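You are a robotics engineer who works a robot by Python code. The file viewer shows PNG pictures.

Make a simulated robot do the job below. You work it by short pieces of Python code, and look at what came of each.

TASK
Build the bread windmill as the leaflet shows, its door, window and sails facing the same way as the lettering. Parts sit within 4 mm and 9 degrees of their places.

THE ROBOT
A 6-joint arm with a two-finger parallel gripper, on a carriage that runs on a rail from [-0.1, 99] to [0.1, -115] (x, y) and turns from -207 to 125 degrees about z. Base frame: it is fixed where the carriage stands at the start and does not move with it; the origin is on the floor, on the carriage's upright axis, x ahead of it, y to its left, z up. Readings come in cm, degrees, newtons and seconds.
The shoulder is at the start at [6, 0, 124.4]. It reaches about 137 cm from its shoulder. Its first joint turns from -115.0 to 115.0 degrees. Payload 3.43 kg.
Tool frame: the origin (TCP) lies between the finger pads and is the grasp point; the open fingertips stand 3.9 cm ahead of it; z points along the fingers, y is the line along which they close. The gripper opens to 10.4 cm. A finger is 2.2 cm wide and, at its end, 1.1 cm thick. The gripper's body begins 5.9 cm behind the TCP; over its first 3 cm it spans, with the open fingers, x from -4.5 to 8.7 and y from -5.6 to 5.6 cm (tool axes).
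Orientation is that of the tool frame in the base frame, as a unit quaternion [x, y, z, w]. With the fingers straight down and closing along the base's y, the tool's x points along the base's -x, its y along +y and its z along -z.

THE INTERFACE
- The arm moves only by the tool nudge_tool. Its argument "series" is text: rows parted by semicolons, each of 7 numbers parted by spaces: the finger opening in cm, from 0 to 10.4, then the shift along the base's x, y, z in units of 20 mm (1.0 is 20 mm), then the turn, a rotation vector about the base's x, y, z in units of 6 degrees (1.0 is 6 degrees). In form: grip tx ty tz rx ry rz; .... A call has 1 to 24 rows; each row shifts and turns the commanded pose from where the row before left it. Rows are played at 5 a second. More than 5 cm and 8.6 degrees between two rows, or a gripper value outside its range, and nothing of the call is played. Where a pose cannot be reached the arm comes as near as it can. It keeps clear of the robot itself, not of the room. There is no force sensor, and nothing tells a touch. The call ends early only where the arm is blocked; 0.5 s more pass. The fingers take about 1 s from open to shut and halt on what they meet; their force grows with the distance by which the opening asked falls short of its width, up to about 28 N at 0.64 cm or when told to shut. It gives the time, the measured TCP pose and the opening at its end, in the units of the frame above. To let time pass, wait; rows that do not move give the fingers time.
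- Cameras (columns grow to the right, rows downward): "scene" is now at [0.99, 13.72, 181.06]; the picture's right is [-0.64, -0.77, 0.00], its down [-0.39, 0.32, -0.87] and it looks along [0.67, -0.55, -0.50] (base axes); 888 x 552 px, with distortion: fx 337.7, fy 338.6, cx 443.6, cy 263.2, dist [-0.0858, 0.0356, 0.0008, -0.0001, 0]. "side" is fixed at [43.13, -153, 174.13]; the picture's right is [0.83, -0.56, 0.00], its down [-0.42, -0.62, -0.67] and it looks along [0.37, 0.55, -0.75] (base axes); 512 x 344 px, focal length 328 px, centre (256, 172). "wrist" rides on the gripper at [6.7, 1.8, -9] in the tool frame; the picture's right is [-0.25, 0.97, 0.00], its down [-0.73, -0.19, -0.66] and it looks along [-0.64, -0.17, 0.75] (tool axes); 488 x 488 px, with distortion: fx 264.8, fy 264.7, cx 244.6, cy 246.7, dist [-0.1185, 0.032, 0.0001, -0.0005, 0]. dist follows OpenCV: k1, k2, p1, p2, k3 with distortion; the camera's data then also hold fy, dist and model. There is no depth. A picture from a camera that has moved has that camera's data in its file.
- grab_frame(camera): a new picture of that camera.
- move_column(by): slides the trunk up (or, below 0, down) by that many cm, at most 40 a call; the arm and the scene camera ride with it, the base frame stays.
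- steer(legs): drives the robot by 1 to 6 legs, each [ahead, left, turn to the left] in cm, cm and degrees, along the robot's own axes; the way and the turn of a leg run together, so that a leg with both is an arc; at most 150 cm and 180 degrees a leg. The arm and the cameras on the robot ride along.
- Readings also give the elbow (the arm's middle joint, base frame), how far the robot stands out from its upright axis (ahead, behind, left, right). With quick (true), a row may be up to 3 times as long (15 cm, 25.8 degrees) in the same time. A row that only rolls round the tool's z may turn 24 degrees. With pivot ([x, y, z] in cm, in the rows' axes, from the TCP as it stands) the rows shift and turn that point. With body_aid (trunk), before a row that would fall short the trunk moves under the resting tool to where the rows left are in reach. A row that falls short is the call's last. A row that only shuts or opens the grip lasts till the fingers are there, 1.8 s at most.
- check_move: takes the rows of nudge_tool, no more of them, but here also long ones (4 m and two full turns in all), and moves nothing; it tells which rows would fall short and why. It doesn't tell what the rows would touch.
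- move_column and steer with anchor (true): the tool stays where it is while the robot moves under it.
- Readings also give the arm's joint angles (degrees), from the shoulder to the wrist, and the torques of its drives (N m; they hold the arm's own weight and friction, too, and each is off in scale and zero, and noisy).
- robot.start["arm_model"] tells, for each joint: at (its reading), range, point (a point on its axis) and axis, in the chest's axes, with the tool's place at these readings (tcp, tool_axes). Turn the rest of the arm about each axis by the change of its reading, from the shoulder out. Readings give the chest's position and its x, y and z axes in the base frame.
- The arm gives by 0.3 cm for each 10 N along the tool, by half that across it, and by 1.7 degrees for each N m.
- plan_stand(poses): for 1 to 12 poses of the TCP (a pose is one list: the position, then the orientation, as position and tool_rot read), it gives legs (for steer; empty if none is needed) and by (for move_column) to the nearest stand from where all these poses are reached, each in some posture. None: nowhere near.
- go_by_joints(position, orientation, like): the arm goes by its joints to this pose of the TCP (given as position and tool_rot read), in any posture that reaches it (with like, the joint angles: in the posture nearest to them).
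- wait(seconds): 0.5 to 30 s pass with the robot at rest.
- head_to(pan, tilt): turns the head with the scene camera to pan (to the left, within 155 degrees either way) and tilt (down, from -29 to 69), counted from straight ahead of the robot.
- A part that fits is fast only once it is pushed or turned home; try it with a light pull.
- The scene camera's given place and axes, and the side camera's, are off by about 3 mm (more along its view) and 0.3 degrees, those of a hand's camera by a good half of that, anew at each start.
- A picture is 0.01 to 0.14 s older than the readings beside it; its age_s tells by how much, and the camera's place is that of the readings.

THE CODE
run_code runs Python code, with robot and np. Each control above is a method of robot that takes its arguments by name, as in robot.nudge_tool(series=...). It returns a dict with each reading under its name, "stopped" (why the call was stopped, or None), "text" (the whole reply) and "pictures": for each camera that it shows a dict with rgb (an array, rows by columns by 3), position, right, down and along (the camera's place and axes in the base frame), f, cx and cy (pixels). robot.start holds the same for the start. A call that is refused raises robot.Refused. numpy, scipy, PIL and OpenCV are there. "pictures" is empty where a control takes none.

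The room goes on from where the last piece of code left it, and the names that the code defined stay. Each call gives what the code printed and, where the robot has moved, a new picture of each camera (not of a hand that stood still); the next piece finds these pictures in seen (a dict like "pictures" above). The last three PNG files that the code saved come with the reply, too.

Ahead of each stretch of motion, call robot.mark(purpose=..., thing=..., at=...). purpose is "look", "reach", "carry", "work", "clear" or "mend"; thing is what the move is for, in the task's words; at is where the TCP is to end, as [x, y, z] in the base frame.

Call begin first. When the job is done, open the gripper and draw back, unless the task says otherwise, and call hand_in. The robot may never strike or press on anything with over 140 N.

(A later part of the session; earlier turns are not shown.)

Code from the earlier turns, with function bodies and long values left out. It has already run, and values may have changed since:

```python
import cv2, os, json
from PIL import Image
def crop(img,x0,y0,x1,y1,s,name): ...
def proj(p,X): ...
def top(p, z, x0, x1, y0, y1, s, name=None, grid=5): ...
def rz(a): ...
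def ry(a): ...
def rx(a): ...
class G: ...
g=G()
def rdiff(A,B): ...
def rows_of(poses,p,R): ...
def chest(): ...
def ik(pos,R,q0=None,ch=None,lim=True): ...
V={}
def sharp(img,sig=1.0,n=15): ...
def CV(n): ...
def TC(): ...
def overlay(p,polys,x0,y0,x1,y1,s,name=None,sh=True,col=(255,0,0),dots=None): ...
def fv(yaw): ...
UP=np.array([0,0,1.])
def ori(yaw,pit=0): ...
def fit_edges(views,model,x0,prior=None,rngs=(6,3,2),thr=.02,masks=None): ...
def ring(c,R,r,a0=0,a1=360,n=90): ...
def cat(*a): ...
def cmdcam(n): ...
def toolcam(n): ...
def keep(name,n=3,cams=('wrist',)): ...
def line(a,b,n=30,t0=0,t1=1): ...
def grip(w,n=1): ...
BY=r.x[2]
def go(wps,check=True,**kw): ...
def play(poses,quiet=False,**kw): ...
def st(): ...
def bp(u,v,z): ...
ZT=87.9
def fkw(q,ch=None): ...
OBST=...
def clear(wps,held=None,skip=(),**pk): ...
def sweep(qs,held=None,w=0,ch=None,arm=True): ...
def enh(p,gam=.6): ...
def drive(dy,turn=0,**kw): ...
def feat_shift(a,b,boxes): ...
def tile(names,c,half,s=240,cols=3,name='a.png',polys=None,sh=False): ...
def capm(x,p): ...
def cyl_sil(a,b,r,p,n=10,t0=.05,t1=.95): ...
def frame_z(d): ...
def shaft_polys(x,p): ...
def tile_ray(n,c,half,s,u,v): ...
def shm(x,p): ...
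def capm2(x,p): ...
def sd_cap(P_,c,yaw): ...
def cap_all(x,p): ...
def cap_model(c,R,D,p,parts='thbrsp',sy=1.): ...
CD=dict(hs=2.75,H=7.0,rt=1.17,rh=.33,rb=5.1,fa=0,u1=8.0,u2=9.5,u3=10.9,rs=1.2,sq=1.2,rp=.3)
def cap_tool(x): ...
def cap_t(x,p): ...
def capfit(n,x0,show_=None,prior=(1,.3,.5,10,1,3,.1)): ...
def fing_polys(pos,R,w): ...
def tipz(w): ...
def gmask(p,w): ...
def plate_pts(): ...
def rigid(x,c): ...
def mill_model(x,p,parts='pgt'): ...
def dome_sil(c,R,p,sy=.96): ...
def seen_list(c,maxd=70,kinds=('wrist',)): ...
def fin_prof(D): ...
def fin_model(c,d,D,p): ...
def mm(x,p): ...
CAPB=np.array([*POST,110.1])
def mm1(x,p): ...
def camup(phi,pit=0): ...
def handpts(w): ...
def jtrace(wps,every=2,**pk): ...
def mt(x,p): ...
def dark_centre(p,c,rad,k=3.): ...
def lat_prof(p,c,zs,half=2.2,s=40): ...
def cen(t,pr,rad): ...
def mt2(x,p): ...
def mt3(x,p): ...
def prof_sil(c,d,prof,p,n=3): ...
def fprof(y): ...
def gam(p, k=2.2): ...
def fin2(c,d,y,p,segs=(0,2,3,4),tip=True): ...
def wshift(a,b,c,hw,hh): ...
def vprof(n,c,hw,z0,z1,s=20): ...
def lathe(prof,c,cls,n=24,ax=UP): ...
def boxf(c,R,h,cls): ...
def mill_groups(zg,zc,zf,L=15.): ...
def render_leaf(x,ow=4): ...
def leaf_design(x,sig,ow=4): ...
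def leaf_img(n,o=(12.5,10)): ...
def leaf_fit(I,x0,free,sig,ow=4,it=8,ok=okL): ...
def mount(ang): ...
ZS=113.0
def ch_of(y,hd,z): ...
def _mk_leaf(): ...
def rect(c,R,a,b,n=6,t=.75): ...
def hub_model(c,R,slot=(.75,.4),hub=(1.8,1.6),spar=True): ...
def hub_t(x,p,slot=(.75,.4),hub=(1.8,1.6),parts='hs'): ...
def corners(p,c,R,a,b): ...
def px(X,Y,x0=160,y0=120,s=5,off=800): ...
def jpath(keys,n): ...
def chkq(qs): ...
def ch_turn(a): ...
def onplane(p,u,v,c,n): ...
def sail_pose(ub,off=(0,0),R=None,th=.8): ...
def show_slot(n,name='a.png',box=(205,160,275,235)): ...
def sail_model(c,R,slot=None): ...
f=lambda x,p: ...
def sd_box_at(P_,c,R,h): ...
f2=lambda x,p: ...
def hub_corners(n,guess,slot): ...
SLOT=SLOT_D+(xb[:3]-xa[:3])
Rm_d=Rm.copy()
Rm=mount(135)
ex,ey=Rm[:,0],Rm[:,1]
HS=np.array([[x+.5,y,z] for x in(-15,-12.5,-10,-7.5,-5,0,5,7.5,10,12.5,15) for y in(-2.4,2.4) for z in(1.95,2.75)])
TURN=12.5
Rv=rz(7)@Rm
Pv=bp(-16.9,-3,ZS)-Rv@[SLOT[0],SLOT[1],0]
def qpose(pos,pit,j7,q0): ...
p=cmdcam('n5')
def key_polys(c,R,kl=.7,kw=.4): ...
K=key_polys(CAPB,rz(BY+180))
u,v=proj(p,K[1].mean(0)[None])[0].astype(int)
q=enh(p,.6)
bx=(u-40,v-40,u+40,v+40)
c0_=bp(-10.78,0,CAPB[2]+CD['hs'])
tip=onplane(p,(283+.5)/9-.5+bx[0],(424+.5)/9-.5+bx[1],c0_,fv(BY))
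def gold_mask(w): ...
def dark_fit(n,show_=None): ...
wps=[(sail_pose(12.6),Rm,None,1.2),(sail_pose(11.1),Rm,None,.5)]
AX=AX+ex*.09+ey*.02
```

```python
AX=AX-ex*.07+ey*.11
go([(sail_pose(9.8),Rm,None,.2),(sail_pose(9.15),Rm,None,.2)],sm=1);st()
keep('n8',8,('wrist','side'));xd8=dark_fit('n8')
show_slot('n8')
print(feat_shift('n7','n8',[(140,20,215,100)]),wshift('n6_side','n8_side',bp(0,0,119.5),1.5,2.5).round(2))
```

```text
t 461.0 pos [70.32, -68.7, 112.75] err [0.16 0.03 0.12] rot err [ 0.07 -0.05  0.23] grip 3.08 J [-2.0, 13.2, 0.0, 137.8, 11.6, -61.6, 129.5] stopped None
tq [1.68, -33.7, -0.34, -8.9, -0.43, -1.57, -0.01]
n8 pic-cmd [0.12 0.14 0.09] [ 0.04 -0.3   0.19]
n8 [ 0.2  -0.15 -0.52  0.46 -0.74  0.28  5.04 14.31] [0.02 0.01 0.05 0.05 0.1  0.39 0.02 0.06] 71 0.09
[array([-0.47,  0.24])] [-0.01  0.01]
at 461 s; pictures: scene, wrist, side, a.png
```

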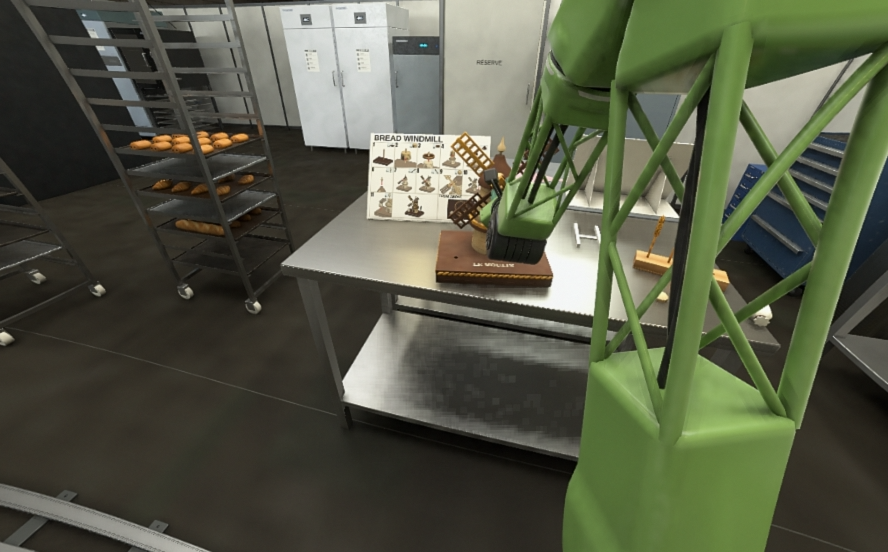

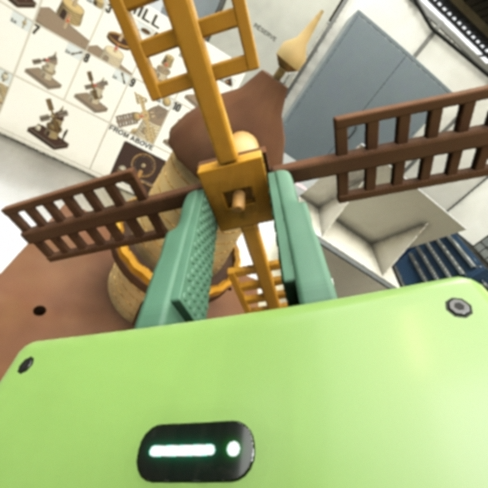

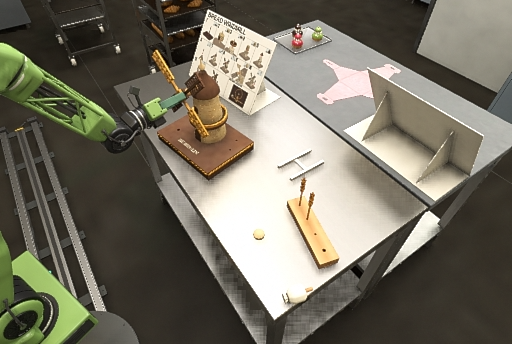

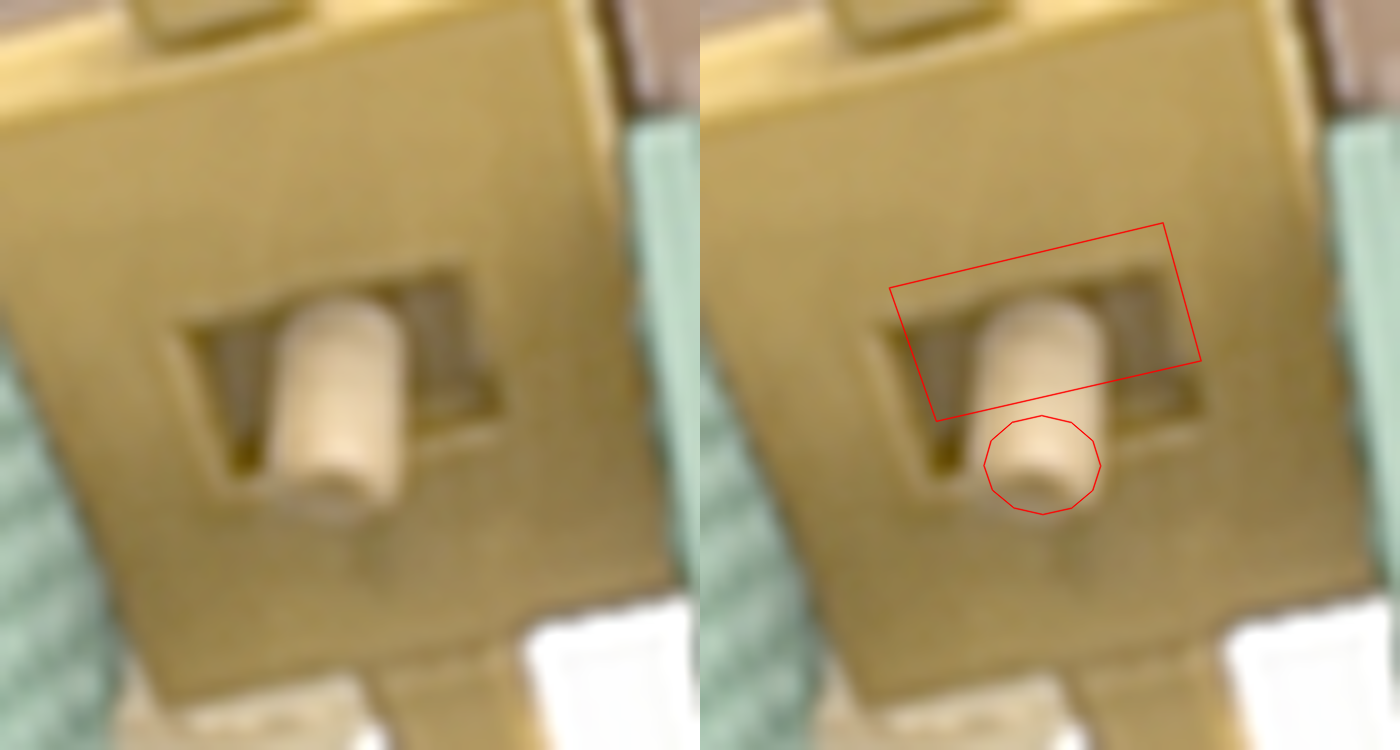

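```python
robot.mark(purpose='work',thing='golden sail',at=sail_pose(8.8).round(2).tolist())
go([(sail_pose(8.8),Rm,None,.15)],sm=.5);st()
keep('n9',8,('wrist','side'))
show_slot('n9')
print(feat_shift('n8','n9',[(140,20,215,100),(340,110,420,185),(222,183,256,214)]),wshift('n6_side','n9_side',bp(0,0,119.5),1.5,2.5).round(2))
```

```text
t 461.7 pos [70.55, -68.74, 112.72] err [ 0.04 -0.08  0.09] rot err [ 0.09 -0.2   0.29] grip 3.08 J [-2.0, 13.4, 0.0, 137.5, 11.6, -61.6, 129.4] stopped None
tq [1.73, -32.76, 0.01, -8.52, -0.43, -1.51, 0.08]
n9 pic-cmd [ 0.04 -0.02  0.06] [ 0.11 -0.22  0.12]
[array([-0.13,  0.11]), array([1.32, 1.44]), array([0.04, 2.32])] [-0.01 -0.01]
at 462 s; pictures: scene, wrist, side, a.png
```

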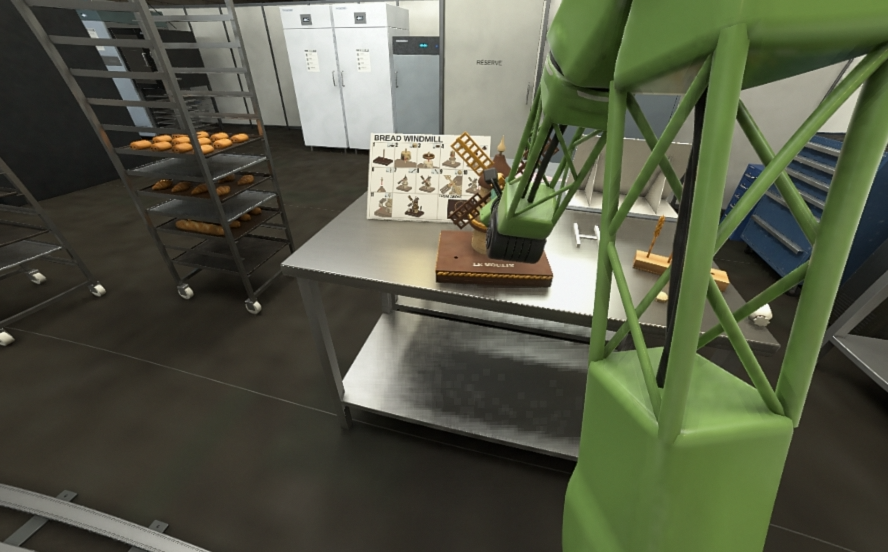

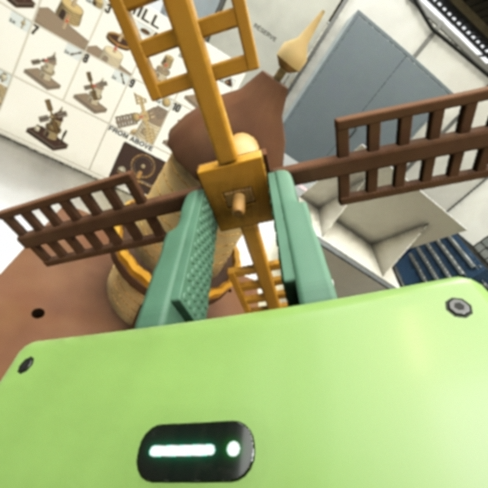

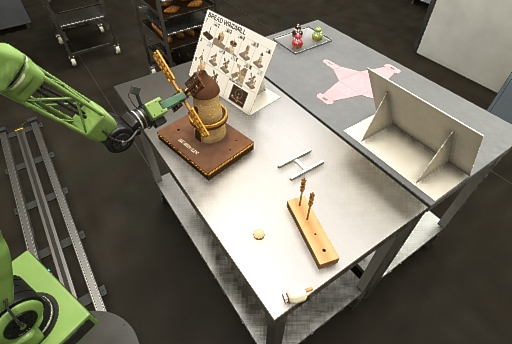

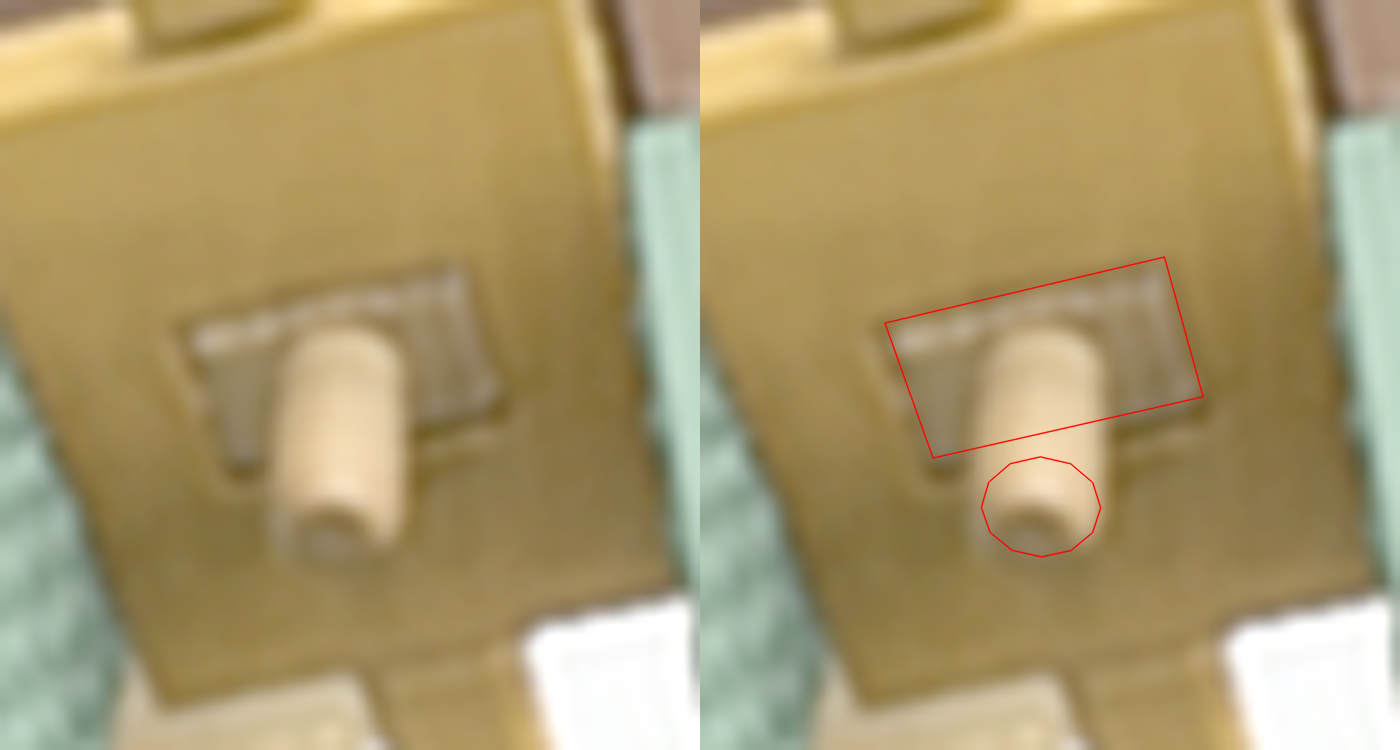

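```python
go([(sail_pose(8.66),Rm,None,.15)],sm=.3);st();keep('n10',4,('wrist','side'))
print(feat_shift('n9','n10',[(140,20,215,100),(340,110,420,185),(222,183,256,214)]),wshift('n6_side','n10_side',bp(0,0,119.5),1.5,2.5).round(2))
robot.mark(purpose='clear',thing='golden sail',at=sail_pose(13.6).round(2).tolist())
grip(3.75,1)
go([(sail_pose(10.2),Rm,3.9,.8),(sail_pose(13.6),Rm,4.6,1.8)],sm=1.5);st()
keep('n11',8,('wrist','side','scene'))
tile(['n11_scene','n11_side'],bp(-7,0,ZS-3),20,s=700,cols=2,name='a.png')
crop(enh(V['n11'],.7)['rgb'],190,100,300,210,8,'b.png')
```

```text
t 462.3 pos [70.61, -68.66, 112.6] err [-0.03 -0.03 -0.03] rot err [ 0.26 -0.4   0.21] grip 3.08 J [-1.9, 13.5, 0.0, 137.5, 11.4, -61.9, 129.6] stopped None
tq [2.27, -30.38, -0.37, -8.3, -0.38, -0.86, 0.04]
n10 pic-cmd [-0.13 -0.14  0.04] [ 0.22 -0.5   0.15]
[array([-0.38,  0.12]), array([ 0.78, -0.65]), array([ 0.24, -0.7 ])] [-0.02  0.02]
t 462.9 pos [70.84, -68.61, 112.66] err [0.2  0.02 0.03] rot err [0.03 0.08 0.36] grip 3.76 J [-1.8, 13.5, 0.0, 137.3, 11.4, -61.3, 129.6] stopped None
t 464.7 pos [65.92, -69.65, 112.67] err [ 0.13 -0.08  0.04] rot err [0.03 0.08 0.36] grip 4.57 J [-3.0, 10.6, 0.0, 142.4, 12.5, -63.5, 129.4] stopped None
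tq [1.87, -29.34, 0.45, -7.62, -0.33, -1.32, 0.08]
n11 pic-cmd [ 0.06 -0.07 -0.01] [ 0.04 -0.04  0.22]
at 465 s; pictures: scene, wrist, side, a.png, b.png
```

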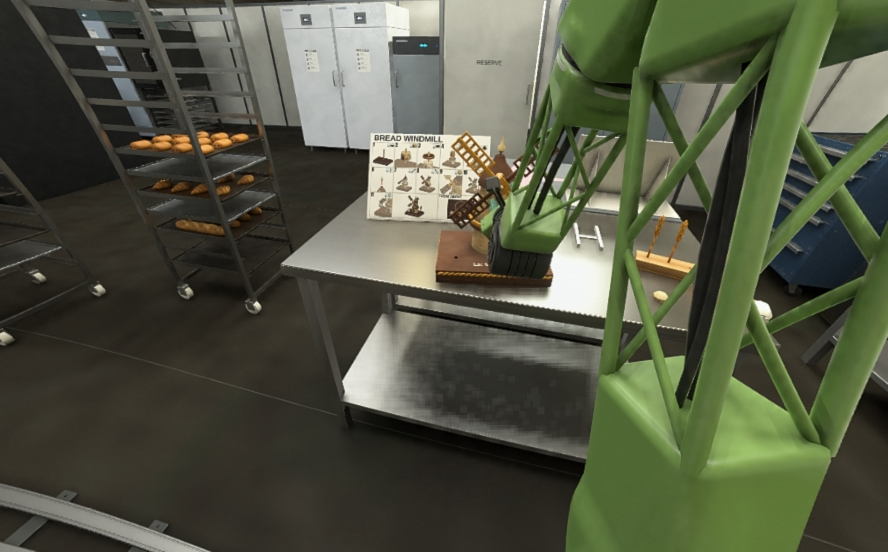

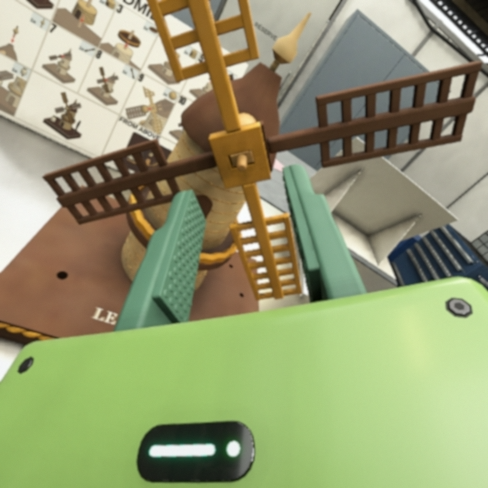

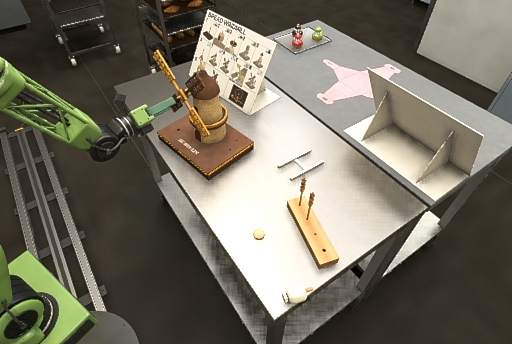

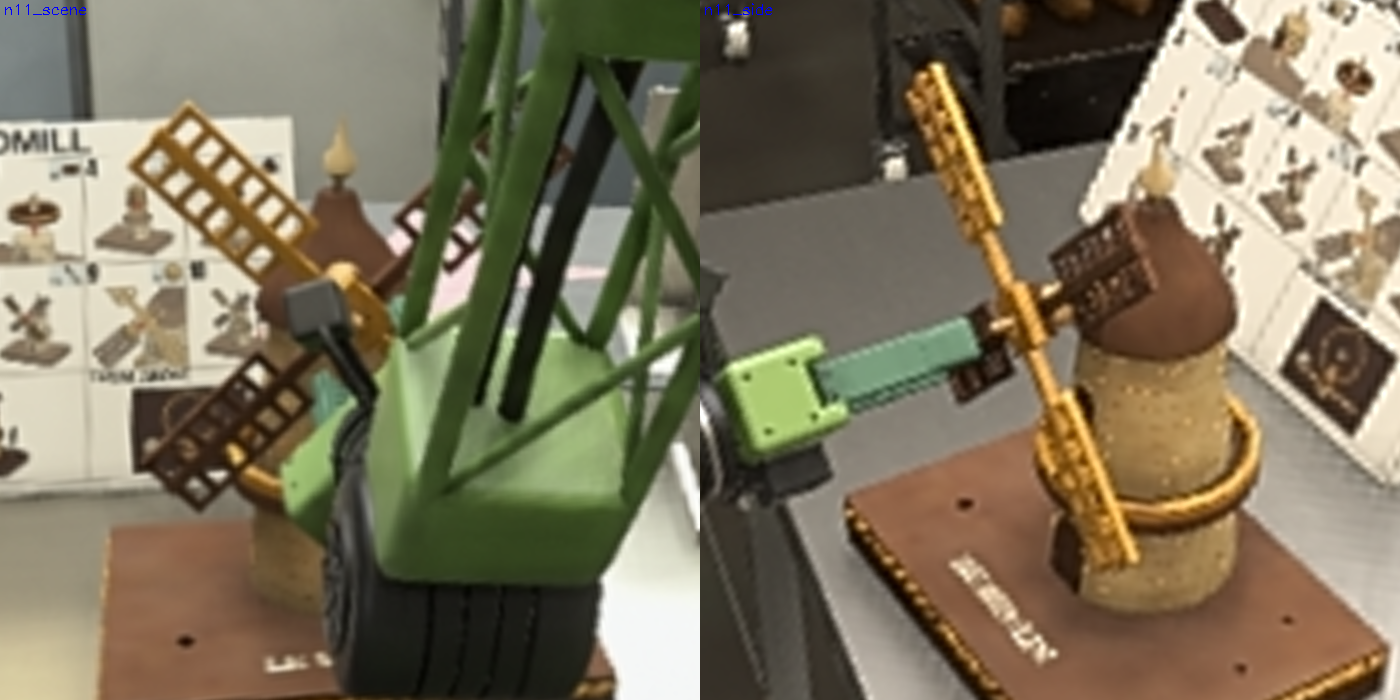

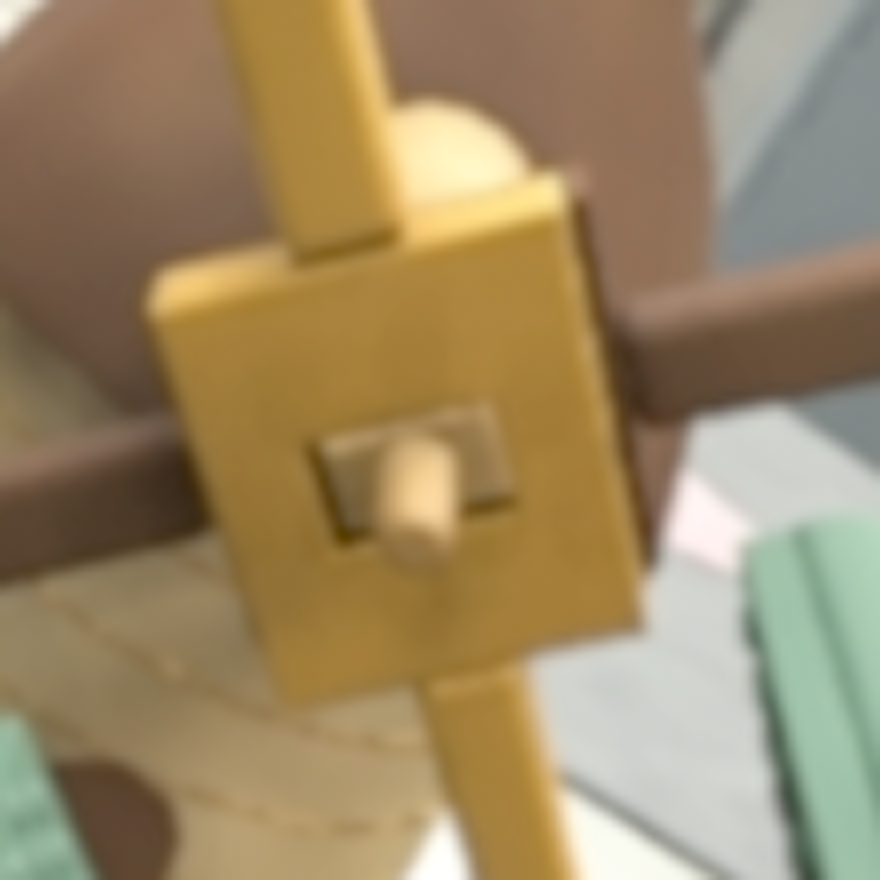

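```python
BC=np.array([73,-110.7,88.5]);L=seen_list(BC,80);print(L)
tile([a[1] for a in L[:12]]+['n11_scene','n4_scene','n11_side'],BC,3.5,s=280,cols=5,name='a.png')
```

```text
[(24, 'w10', 38, -56), (24, 'w12', 40, -57), (24, 'w13', 40, -57), (24, 'w17', 48, -76), (24, 'w8', 37, -54), (24, 'w9', 38, -56), (25, 'w11', 42, -57), (25, 'w14', 42, -58), (25, 'w16', 49, -77), (25, 'w18', 50, -77), (26, 'w6', 37, -51), (27, 'w15', 53, -77), (28, 'w7', 42, -51), (41, 'w5', 63, -57), (54, 'w4', 42, -75)]
Traceback (most recent call last):
  File "code266", line 2, in <module>
    tile([a[1] for a in L[:12]]+['n11_scene','n4_scene','n11_side'],BC,3.5,s=280,cols=5,name='a.png')
    ~~~~^^^^^^^^^^^^^^^^^^^^^^^^^^^^^^^^^^^^^^^^^^^^^^^^^^^^^^^^^^^^^^^^^^^^^^^^^^^^^^^^^^^^^^^^^^^^^
  File "code190", line 4, in tile
    p=CV(n);o=np.array(p['position']);d=c-o;D=np.linalg.norm(d);d/=D
  File "code17", line 40, in CV
    def CV(n): return corr(V[n],CAL[kind(n)]+VN.get(n,np.zeros(6)))
                           ~^^^
KeyError: 'n4_scene'
at 465 s; pictures: none, as the robot has not moved
```

```python
tile([a[1] for a in L[:14]]+['n11_side'],BC,3.5,s=280,cols=5,name='a.png')
```

```text
at 465 s; pictures: a.png
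```

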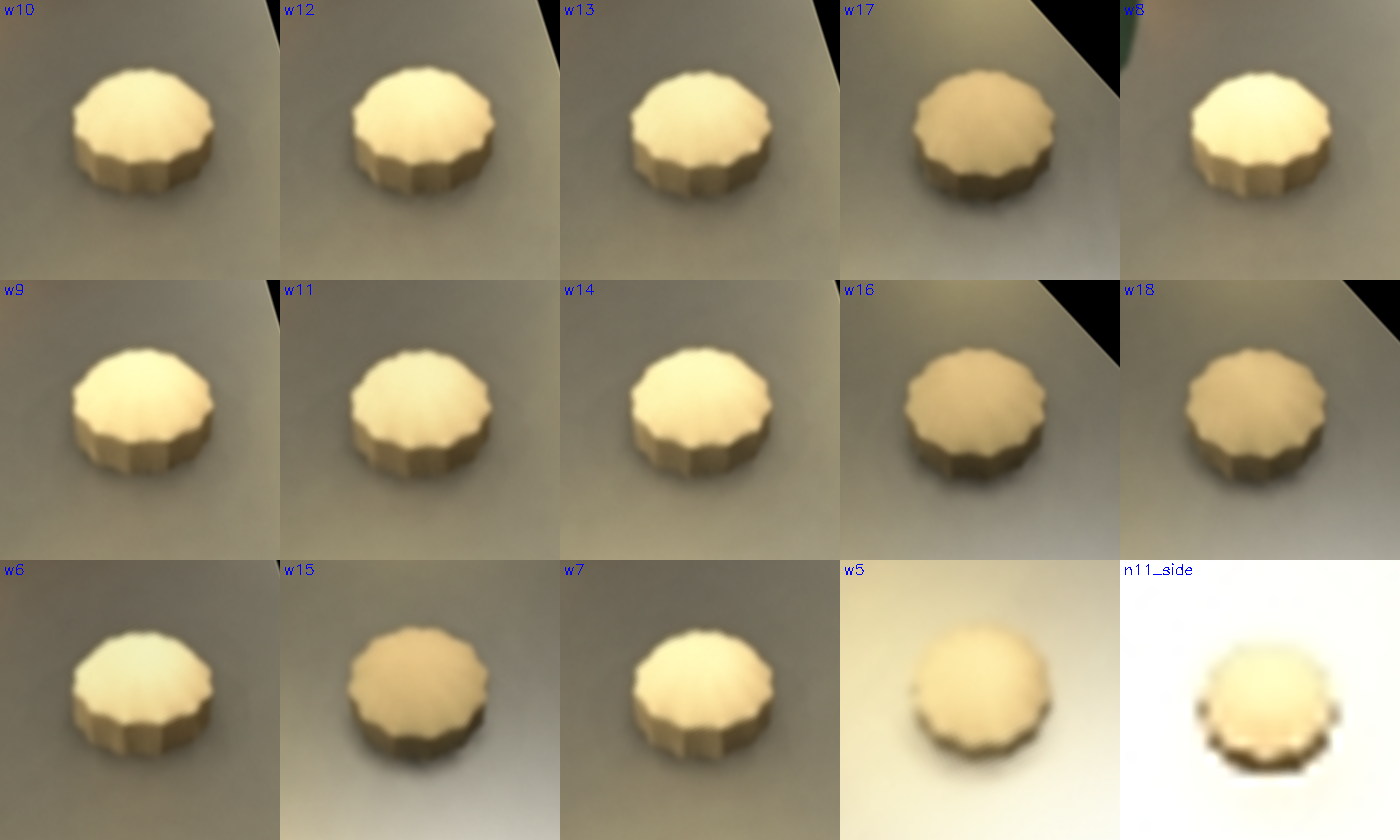

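```python
def rosette(c,R,r,h,ph,p,dip=.1,bottom=True):
    """c: centre of the flat side, R z: towards the dome. visible rim edges"""
    o=R.T@(np.array(p['position'])-c);az=np.arctan2(o[1],o[0]);P_=[];T_=[]
    for k in range(12):
        a=np.radians(ph+30*k)
        for s in(-1,1):
            for t in(.3,.7):
                b=a+s*np.radians(15);A=np.array([np.cos(a),np.sin(a),0])*r;B=np.array([np.cos(b),np.sin(b),0])*(r-dip-.06);X=A+(B-A)*t;d=(B-A)/np.linalg.norm(B-A)
                da=abs((np.arctan2(X[1],X[0])-az+np.pi)%(2*np.pi)-np.pi)
                far=np.array(p['position'])+np.array(p['along'])*10+np.array(p['right'])*14
                P_.append(c+R@(X+[0,0,h]) if da<np.radians(135) else far);T_.append(R@d)
                if bottom: P_.append(c+R@X if da<np.radians(70) else far);T_.append(R@d)
    return np.array(P_),np.array(T_)
vs=[CV(n) for n in('w10','w17','w8','w15','w7','w16')];best=None
for ph in(0,7.5,15,22.5):
    f=lambda x,p:rosette(np.array([x[0],x[1],ZT]),np.eye(3),x[2],x[3],x[4],p,x[5])
    x,sd,n_,md=fit_edges(vs,f,[73,-110.75,1.77,.95,ph,.06],prior=[.5,.5,.2,.3,8,.03],rngs=(2,1.5,1.2),thr=.01);print(x.round(2),sd.round(2),n_,round(md,3))
    if best is None or md<best[0]: best=(md,x)
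xb=best[1];tile(['w10','w17','w15'],BC,2.5,s=500,cols=3,name='a.png',polys=lambda p:[a[None] for a in f(xb,p)[0]])
```

```text
[  72.89 -110.62    1.72    1.33   -4.31    0.06] [0.01 0.01 0.01 0.01 0.62 0.02] 181 0.326
[  72.97 -110.62    1.74    1.27    5.4     0.07] [0.01 0.01 0.01 0.01 0.67 0.02] 155 0.442
[  72.95 -110.67    1.71    1.24    9.58   -0.03] [0.01 0.01 0.02 0.02 1.9  0.03] 173 0.437
[  72.88 -110.65    1.73    1.33   23.53    0.06] [0.01 0.01 0.01 0.01 0.47 0.01] 199 0.288
at 465 s; pictures: a.png
```

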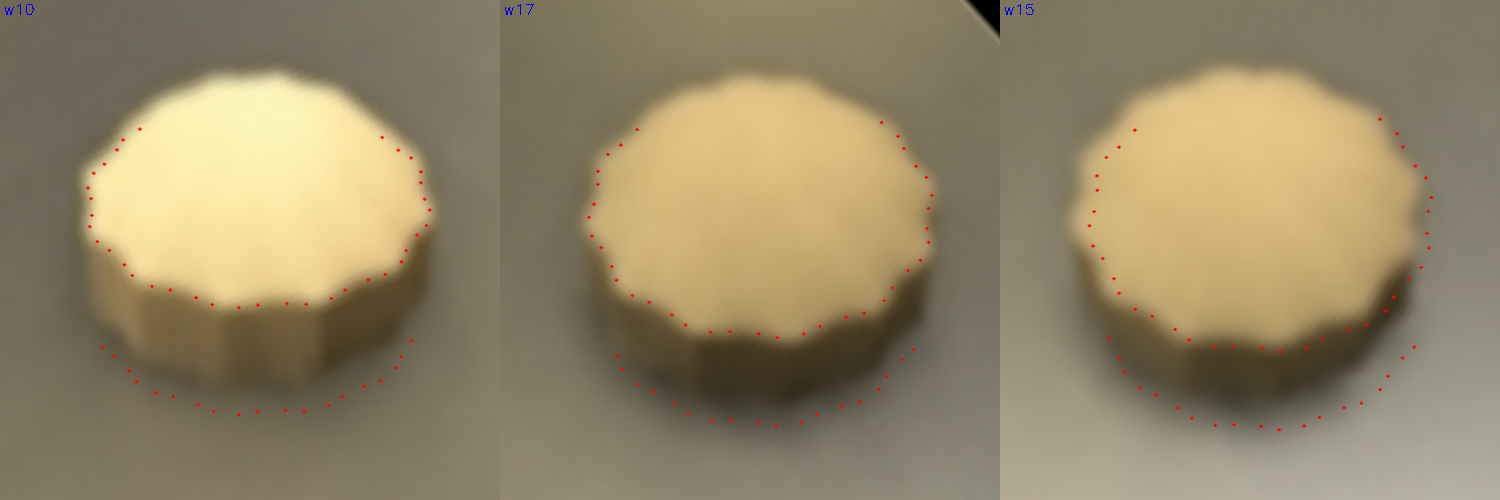

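```python
OBST['gsail']=lambda P_:sd_box_at(P_,bp(-9.1,0,113.0),mount(135),np.array([15,2.6,.7]))
BC=np.array([73.1,-111.0,ZT]);c0,C0=chest();hd0=g.last['robot x, y, heading'][2];cc=np.array([*g.last['robot x, y, heading'][:2],0])
q0,_=ik(g.pos,g.R);TB=-25.
sweep([q0]*12,None,4.6,[ch_turn(a) for a in np.linspace(0,TB,12)])
robot.mark(purpose='reach',thing='hub button',at=[73.1,-111.0,90.7])
drive(0,TB)
q0,_=ik(g.pos,g.R)
qh=qpose(BC+UP*7,90,125,[9,30,0,105,0,50,125]);Rb=fkw(qh)[1];yb=np.degrees(np.arctan2(Rb[1,1],Rb[0,1]));Rb=ori(yb-90);print(q0.round(),qh.round(),yb)
k1=qpose(np.array([72,-108,105]),48,127,[9,15,0,125,0,0,125]);print(k1.round())
qs=jpath([q0,k1,qh],18);sweep(qs,None,4.6)
wps=[(*fkw(q),4.6,3.2) for q in qs[1:-1]]+[(BC+UP*6.6,Rb,4.6,2)]
m=clear(wps,sm=2.5,w=8);assert m>2.5
go(wps,sm=2.5,w=8);st();keep('o1',6,('wrist','scene','side'))
p=cmdcam('o1');Image.fromarray(np.hstack([top(p,ZT+.9,70.5,75.5,-113.5,-108.5,140,None,grid=1),cv2.resize(enh(p,1.3)['rgb'][125:225,190:290],(700,700),interpolation=cv2.INTER_CUBIC)])).save('a.png')
```

```text
{'post': (12.4, 2), 't1': (12.9, 1), 't2': (8.0, 2), 'cap': (2.5, 1), 'gallery': (10.3, 1), 'finial': (12.8, 0), 'dsail': (3.8, 2), 'gsail': (2.8, 3)}
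drive [-0.2, -92.0, -5.4] [69.09, -99.26, 112.61] None 4.57 
[ -3.  11.   0. 142.  13. -64. 129.] [ 10.  25.   0. 109.   0.  46. 125.] -50.475827391588794
[  8.  12.   0. 125.   0.   1. 127.]
{'table': (4.2, 17), 'ears': (6.1, 17), 'holder': (8.7, 17), 'sack': (14.5, 17), 'legs': (14.7, 17)}
15 rows; clearance {'table': (3.77, 4.0)}
t 469.9 pos [73.13, -111.09, 94.56] err [ 0.03 -0.09  0.06] rot err [-0.04  0.11  0.1 ] grip 4.57 J [9.8, 25.2, 0.0, 109.4, -0.3, 45.4, 125.1] stopped None
tq [1.34, -49.17, -0.65, -8.94, -0.27, -0.05, 0.14]
o1 pic-cmd [0.12 0.05 0.06] [-0.34 -0.    0.17]
at 470 s; pictures: scene, wrist, side, a.png
```

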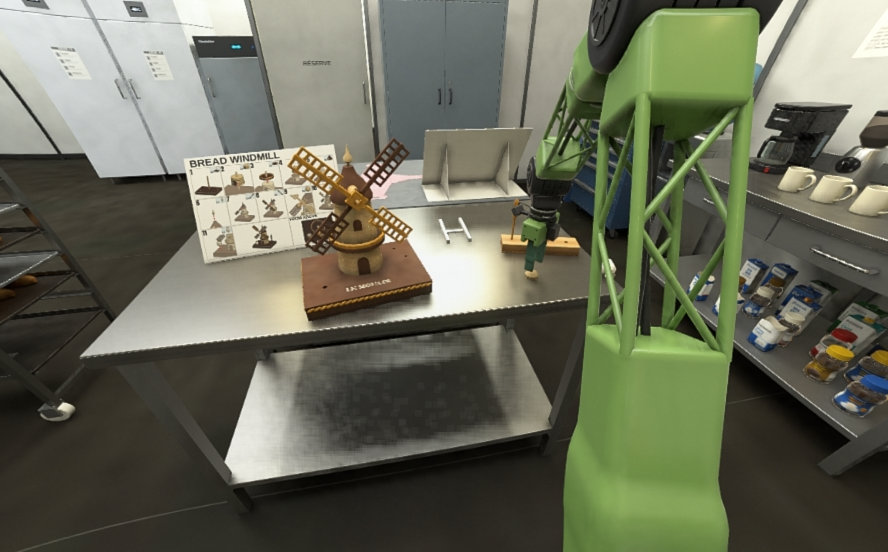

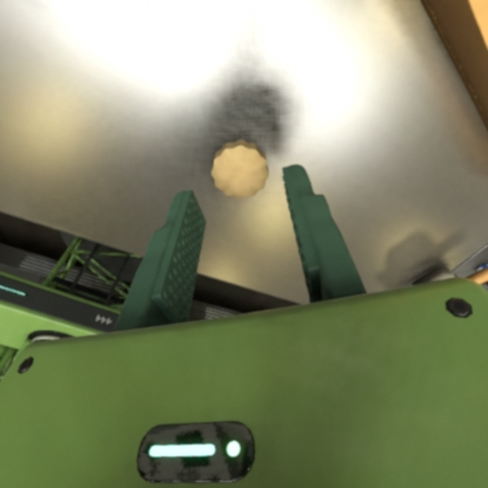

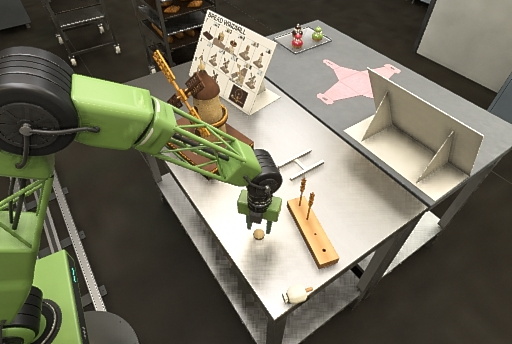

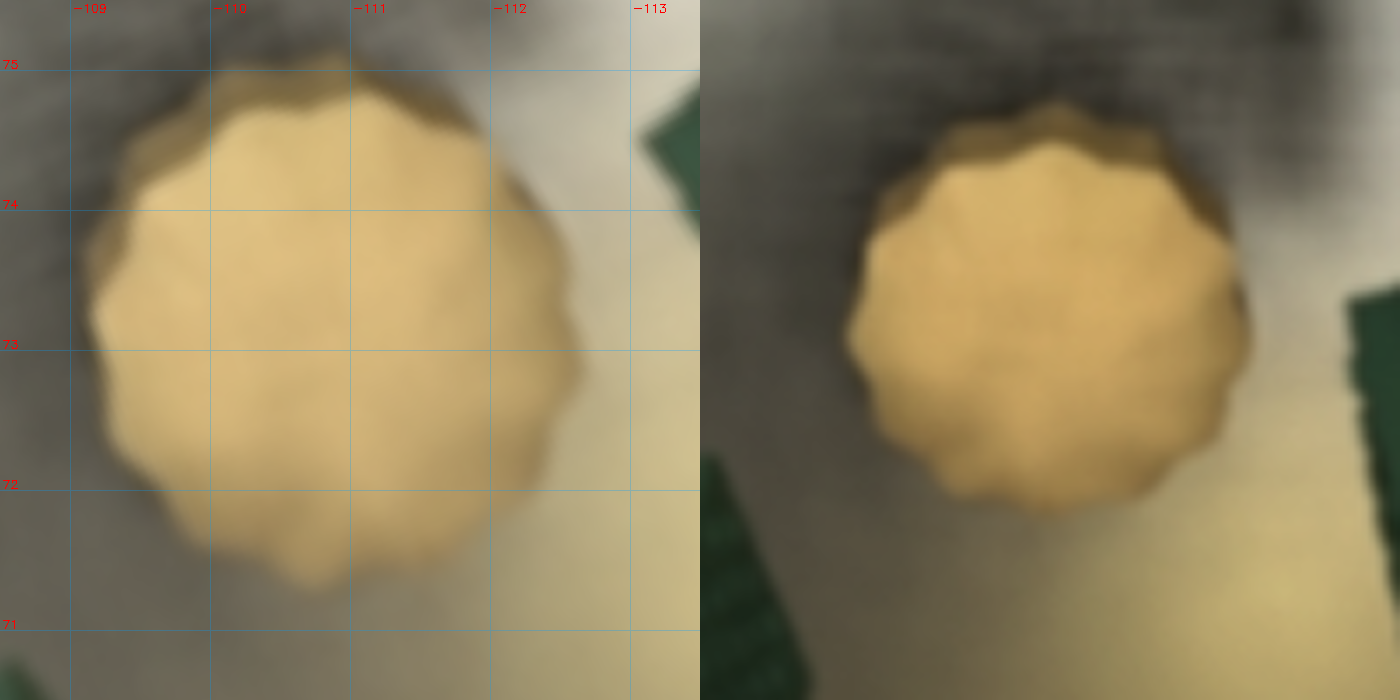

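```python
Rb=ori(-52.3-90);Gb=np.array([73.07,-110.92,ZT+.13+tipz(4.2)])
go([(Gb+UP*1.5,Rb,4.25,1.3),(Gb,Rb,4.2,.55)],sm=1.2);st();keep('o2',4)
grip(3.08,2);st();keep('o3',6)
print('F',44*(g.last['grip_width']-3.08))
def ros_top(x,p,bottom=True):
    # tool frame: x[:3] centre of the flat side; dome towards -z
    c=x[:3];A=np.diag([1,x[6],-1.])@rz(x[5]);P_=[];T_=[];r=x[3];h=x[4]
    for k in range(12):
        a=np.radians(15+30*k)
        for s in(-1,1):
            b=a+s*np.radians(15);U=np.array([np.cos(a),np.sin(a),0])*r;B=np.array([np.cos(b),np.sin(b),0])*(r-.13)
            for t in(.25,.6):
                X=U+(B-U)*t;d=(B-U)/np.linalg.norm(B-U);an=abs((np.degrees(a)+s*7-15+180)%360-180)
                P_.append(c+A@(X+[0,0,h]));T_.append(A@d)
                if bottom and an<55: P_.append(c+A@X);T_.append(A@d)
    return np.array(P_),np.array(T_)
ims=[];XB={}
for n in('o2','o3'):
    p=enh(toolcam(n),.8);x,sd,n_,md=fit_edges([p],ros_top,[0,.05,2.88,1.76,.9,0,1 if n=='o2' else .96],prior=[.5,.5,.05,.1,.2,5,.001 if n=='o2' else .05],rngs=(2.5,1.5,1.2),thr=.006,masks=[gmask(None,V[n]['w']+.4)]);print(n,x.round(2),sd.round(2),n_,round(md,2));XB[n]=x
    ims.append(overlay(p,[a[None] for a in ros_top(x,p)[0]],185,150,295,255,6,sh=False))
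Image.fromarray(np.hstack(ims)).save('a.png')
```

```text
t 471.4 pos [73.14, -110.91, 90.86] err [0.07 0.01 0.06] rot err [-0.15  0.07  0.11] grip 4.26 J [9.8, 27.3, 0.0, 111.3, -0.4, 41.4, 126.9] stopped None
tq [1.59, -51.81, -0.08, -9.22, -0.21, 0.17, 0.07]
o2 pic-cmd [ 0.02 -0.11  0.02] [-0.34 -0.    0.14]
t 472.2 pos [73.14, -110.91, 90.86] err [0.07 0.01 0.06] rot err [-0.15  0.07  0.11] grip 3.29 J [9.8, 27.3, 0.0, 111.3, -0.4, 41.4, 126.9] stopped None
tq [1.95, -51.26, -0.11, -9.26, -0.32, -0.01, 0.12]
o3 pic-cmd [ 0.02 -0.11  0.01] [-0.33 -0.01  0.14]
F 9.239999999999998
o2 [ 0.06 -0.07  2.88  1.76  0.98 -0.55  1.  ] [0.03 0.01 0.05 0.01 0.02 0.32 0.  ] 58 0.1
o3 [ 0.05  0.03  2.88  1.77  0.98 -0.91  0.96] [0.03 0.01 0.05 0.01 0.02 0.34 0.01] 50 0.09
at 472 s; pictures: scene, wrist, side, a.png
```

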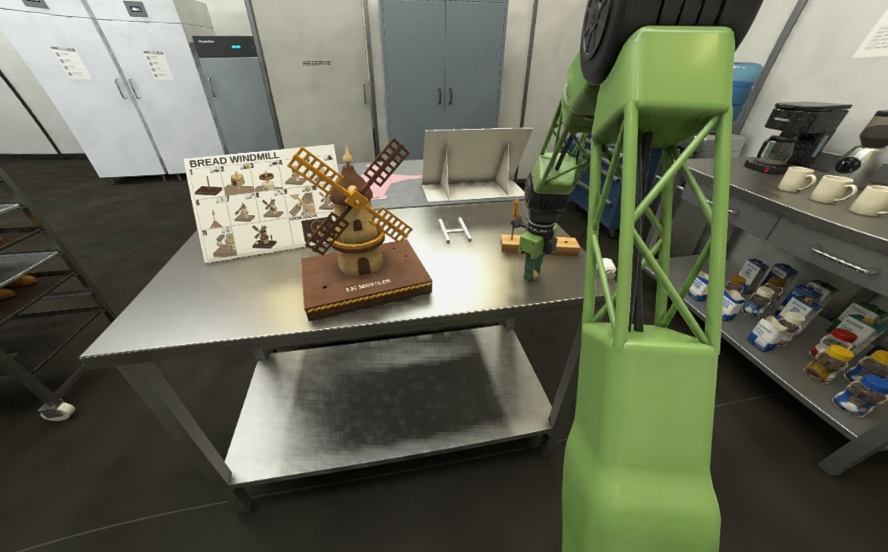

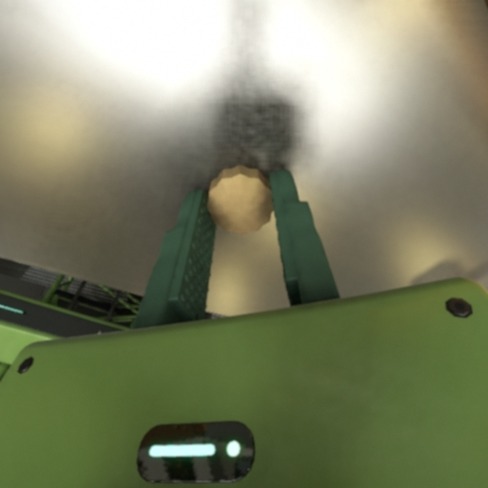

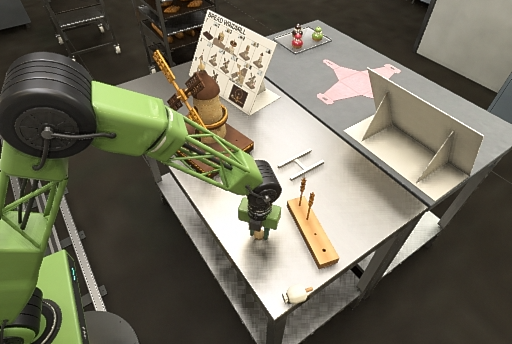

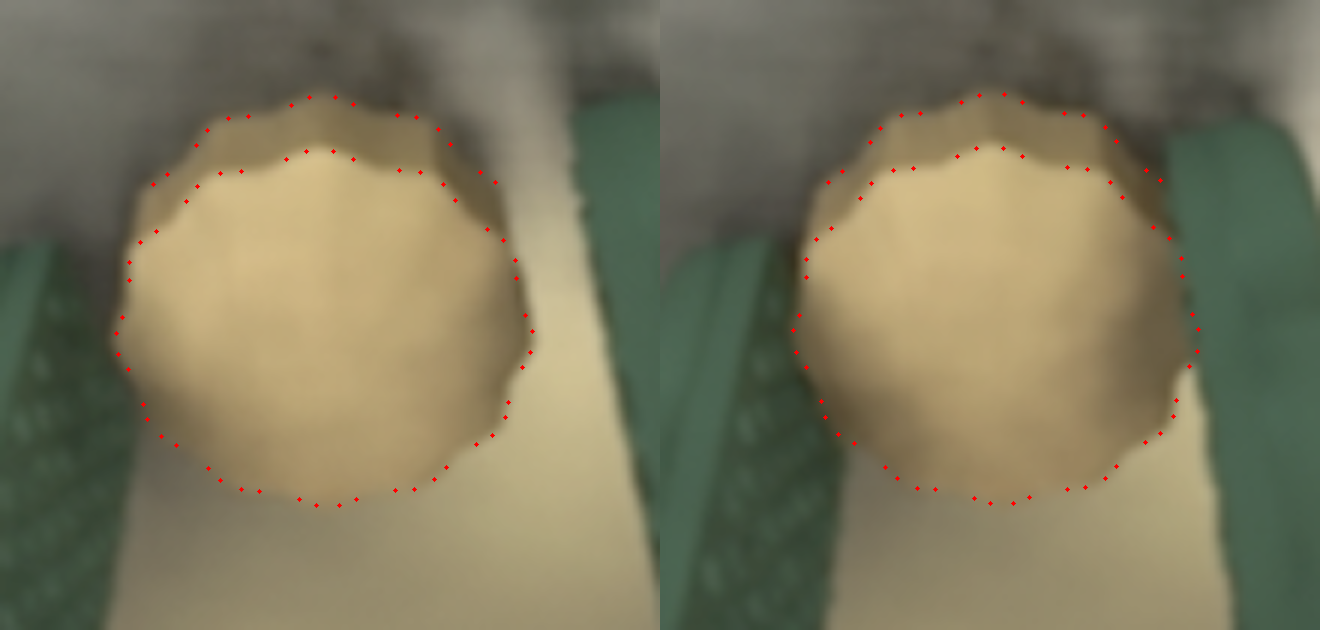

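```python
import inspect
st()
```

```text
tq [1.95, -51.26, -0.11, -9.26, -0.32, -0.01, 0.12]
at 472 s; pictures: none, as the robot has not moved
```

```python
c0,C0=chest(); hd0=g.last['robot x, y, heading'][2]; cc=np.array([*g.last['robot x, y, heading'][:2],c0[2]])
print(c0,hd0,cc,g.last['joint angles'],g.pos,g.mpos)
Rm=mount(135)
print(Rm.round(3), AX, SLOT)
for TURN in (18,20,22,24.5,27):
    Pv=bp(-17,-3,113)
    qd,e=ik(Pv,Rm,[0,10,0,140,0,-70,135],ch_turn(TURN)); 
    q2,e2=ik(bp(-12.4,0,113),Rm,qd,ch_turn(TURN))
    print(TURN,qd.round(1),round(e,3),q2.round(1),round(e2,3),fkw(qd)[0].round(1))
print(list(OBST))
```

```text
[  0.1  -91.88  84.55] -5.4 [ -0.2  -92.    84.55] [9.8, 27.3, 0.0, 111.3, -0.4, 41.4, 126.9] [  73.07 -110.92   90.8 ] [  73.14 -110.91   90.86]
[[-0.13  0.13  0.98]
 [ 0.69 -0.69  0.19]
 [ 0.71  0.71  0.  ]] [ 81.84 -66.16 113.07] [0.53 0.08 2.  ]
18 [ -7.3   9.6   0.  143.2  10.1 -63.2 130.4] 0.0 [-10.1  12.7   0.  138.   13.5 -61.4 128.4] 0.0 [ 68.6 -93.8 113. ]
20 [ -5.    9.6   0.  143.3   9.8 -63.2 130.6] 0.0 [ -7.8  12.7   0.  138.   13.2 -61.3 128.6] 0.0 [ 68.4 -96.2 113. ]
22 [ -2.7   9.6   0.  143.3   9.4 -63.2 130.7] 0.0 [ -5.5  12.7   0.  138.   12.9 -61.3 128.7] 0.0 [ 68.3 -98.5 113. ]
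24.5 [  0.2   9.6   0.  143.3   9.  -63.1 130.9] 0.0 [ -2.7  12.7   0.  138.   12.5 -61.3 128.9] 0.0 [  67.9 -101.5  113. ]
27 [  3.1   9.6   0.  143.3   8.6 -63.1 131.1] 0.0 [  0.2  12.7   0.  138.   12.1 -61.3 129.1] 0.0 [  67.4 -104.5  113. ]
['table', 'base', 'post', 't1', 't2', 'ears', 'holder', 'sack', 'stand2', 'table2', 'pastry', 'cap', 'coffee', 'floor', 'legs', 'leaflet', 'gallery', 'finial', 'dsail', 'gsail']
at 472 s; pictures: none, as the robot has not moved
```

```python
TURN=22
Pv=bp(-16,-2,113)
qd,e=ik(Pv,Rm,[0,10,0,140,0,-70,135],ch_turn(TURN));print(qd.round(1),e)
q0=np.array(g.last['joint angles'],float)
q0,_=ik(g.pos,g.R,q0)
q1,_=ik(g.pos+UP*3,g.R,q0)
q2=qpose(g.pos+np.array([-0.3,1.0,8]),82,127,q0)
q3=qpose(np.array([71.5,-105.5,106.5]),42,128,q0)
print(q0.round(1),q1.round(1),q2.round(1),q3.round(1))
qs=jpath([q0,q1,q2,q3,qd],22)
BTN=np.array([[1.76*np.cos(a),1.76*np.sin(a),z] for a in np.linspace(0,6.28,12) for z in (1.5,2.88)])
for q in qs:
    p,R=fkw(q);print(q[[0,1,3,4,5,6]].round(1),p.round(1),R[:,2].round(2))
sweep(qs[2:],BTN,3.3)
chs=[ch_turn(a) for a in np.linspace(0,TURN,12)]
sweep([qd]*12,BTN,3.3,chs)
```

```text
[ -3.8  10.3   0.  142.1  10.8 -62.8 130. ] 6.067138730056989e-07
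[ 10.   27.2   0.  111.5  -0.   41.2 126.9] [ 10.   25.5   0.  109.9  -0.   44.5 126.9] [  9.3  20.7   0.  111.4   0.   39.9 127. ] [  5.9   9.8   0.  127.8   0.   -5.7 128. ]
[ 10.   27.2 111.5  -0.   41.2 126.9] [  73.1 -110.9   90.8] [-0. -0. -1.]
[ 10.   25.3 110.   -0.   44.5 126.9] [  73.  -110.9   94.1] [ 0. -0. -1.]
[  9.7  22.9 110.5  -0.   42.8 126.9] [  72.8 -110.5   96.7] [ 0.06 -0.02 -1.  ]
[  9.3  20.7 111.5   0.   39.8 127. ] [  72.8 -109.9   98.8] [ 0.14 -0.04 -0.99]
[  8.9  18.9 112.6   0.   36.4 127.1] [  72.7 -109.4  100.3] [ 0.2  -0.05 -0.98]
[  8.6  17.1 114.2   0.   32.2 127.2] [  72.5 -109.   101.7] [ 0.28 -0.07 -0.96]
[  8.2  15.4 116.1   0.   27.3 127.3] [  72.3 -108.5  102.8] [ 0.35 -0.09 -0.93]
[  7.9  13.8 118.1   0.   21.9 127.4] [  72.  -108.   103.8] [ 0.43 -0.1  -0.9 ]
[  7.6  12.4 120.3   0.   16.1 127.5] [  71.8 -107.6  104.7] [ 0.5  -0.12 -0.86]
[  7.2  11.3 122.5   0.   10.1 127.6] [  71.6 -107.   105.5] [ 0.57 -0.13 -0.81]
[  6.7  10.4 124.7   0.    4.  127.8] [  71.4 -106.5  106. ] [ 0.64 -0.14 -0.76]
[  6.2   9.9 126.7   0.   -1.9 127.9] [  71.4 -105.9  106.4] [ 0.7  -0.14 -0.7 ]
[  5.7   9.8 128.4   0.   -7.6 128.1] [  71.6 -105.3  106.5] [ 0.74 -0.15 -0.65]
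[  5.    9.8 130.1   0.3 -13.4 128.2] [  71.7 -104.5  106.7] [ 0.79 -0.15 -0.6 ]
[  4.2   9.9 131.7   0.9 -19.2 128.4] [  71.8 -103.7  107.1] [ 0.83 -0.15 -0.54]
[  3.3   9.9 133.3   1.8 -25.1 128.6] [  71.9 -102.8  107.6] [ 0.87 -0.15 -0.47]
[  2.3   9.9 134.9   2.9 -31.2 128.8] [  71.8 -101.9  108.2] [ 0.9  -0.15 -0.4 ]
[  1.2   9.9 136.4   4.2 -37.3 129. ] [  71.6 -101.   109. ] [ 0.93 -0.15 -0.33]
[  0.1  10.  137.9   5.7 -43.5 129.3] [  71.3 -100.2  109.9] [ 0.96 -0.16 -0.25]
[ -1.2  10.1 139.3   7.3 -49.9 129.5] [ 70.8 -99.3 110.8] [ 0.97 -0.17 -0.17]
[ -2.5  10.2 140.7   9.  -56.3 129.8] [ 70.2 -98.5 111.9] [ 0.98 -0.18 -0.09]
[ -3.8  10.3 142.1  10.8 -62.8 130. ] [ 69.4 -97.8 113. ] [ 0.98 -0.19  0.  ]
{'table': (5.8, 0), 'ears': (6.9, 0), 'holder': (10.0, 0)}
{'post': (12.4, 10), 't1': (13.6, 11), 't2': (8.2, 11), 'cap': (2.3, 11), 'gallery': (11.0, 11), 'finial': (12.5, 11), 'dsail': (3.7, 9), 'gsail': (2.9, 9)}
at 472 s; pictures: none, as the robot has not moved
```

```python
robot.mark(purpose='carry',thing='hub button',at=[float(x) for x in bp(-12.4,0,113).round(1)])
qs=jpath([q0,q1,q2,q3,qd],400)
P_=[fkw(q) for q in qs]
# time by tool motion with eased ends
d=np.r_[0,np.cumsum([max(np.linalg.norm(P_[i+1][0]-P_[i][0])/2.5,np.linalg.norm(rdiff(P_[i][1],P_[i+1][1]))/6.5) for i in range(399)])]
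print(d[-1])
N=21
s=np.linspace(0,1,N+1)[1:]; e_=.15
def ease(s,e=.15):
    v=1/(1-e)
    return np.where(s<e,v*s*s/(2*e),np.where(s>1-e,1-v*(1-s)**2/(2*e),v*(s-e/2)))
idx=np.interp(ease(s)*d[-1],d,np.arange(400)).round().astype(int)
ps=[(P_[i][0],P_[i][1],g.grip) for i in idx]
print(robot.check_move(series='; '.join(rows_of(ps,g.pos,g.R)))['text'][:200])
r=play(ps)
print(g.last['grip_width'])
keep('p1',3)
Image.fromarray(enh(V['p1'],.7)['rgb'] if isinstance(enh(V['p1'],.7),dict) else enh(V['p1'],.7)).save('a.png')
```

```text
16.016377466979012
every row is in reach
t 476.8 pos [69.57, -97.69, 113.03] err [0.13 0.07 0.03] rot err [-0.11 -0.    0.08] grip 3.29 J [-3.8, 10.3, 0.0, 141.9, 10.5, -62.7, 130.1] stopped None
3.29
p1 pic-cmd [ 0.24 -0.01  0.  ] [-0.14 -0.21 -0.1 ]
at 477 s; pictures: scene, wrist, side, a.png
```

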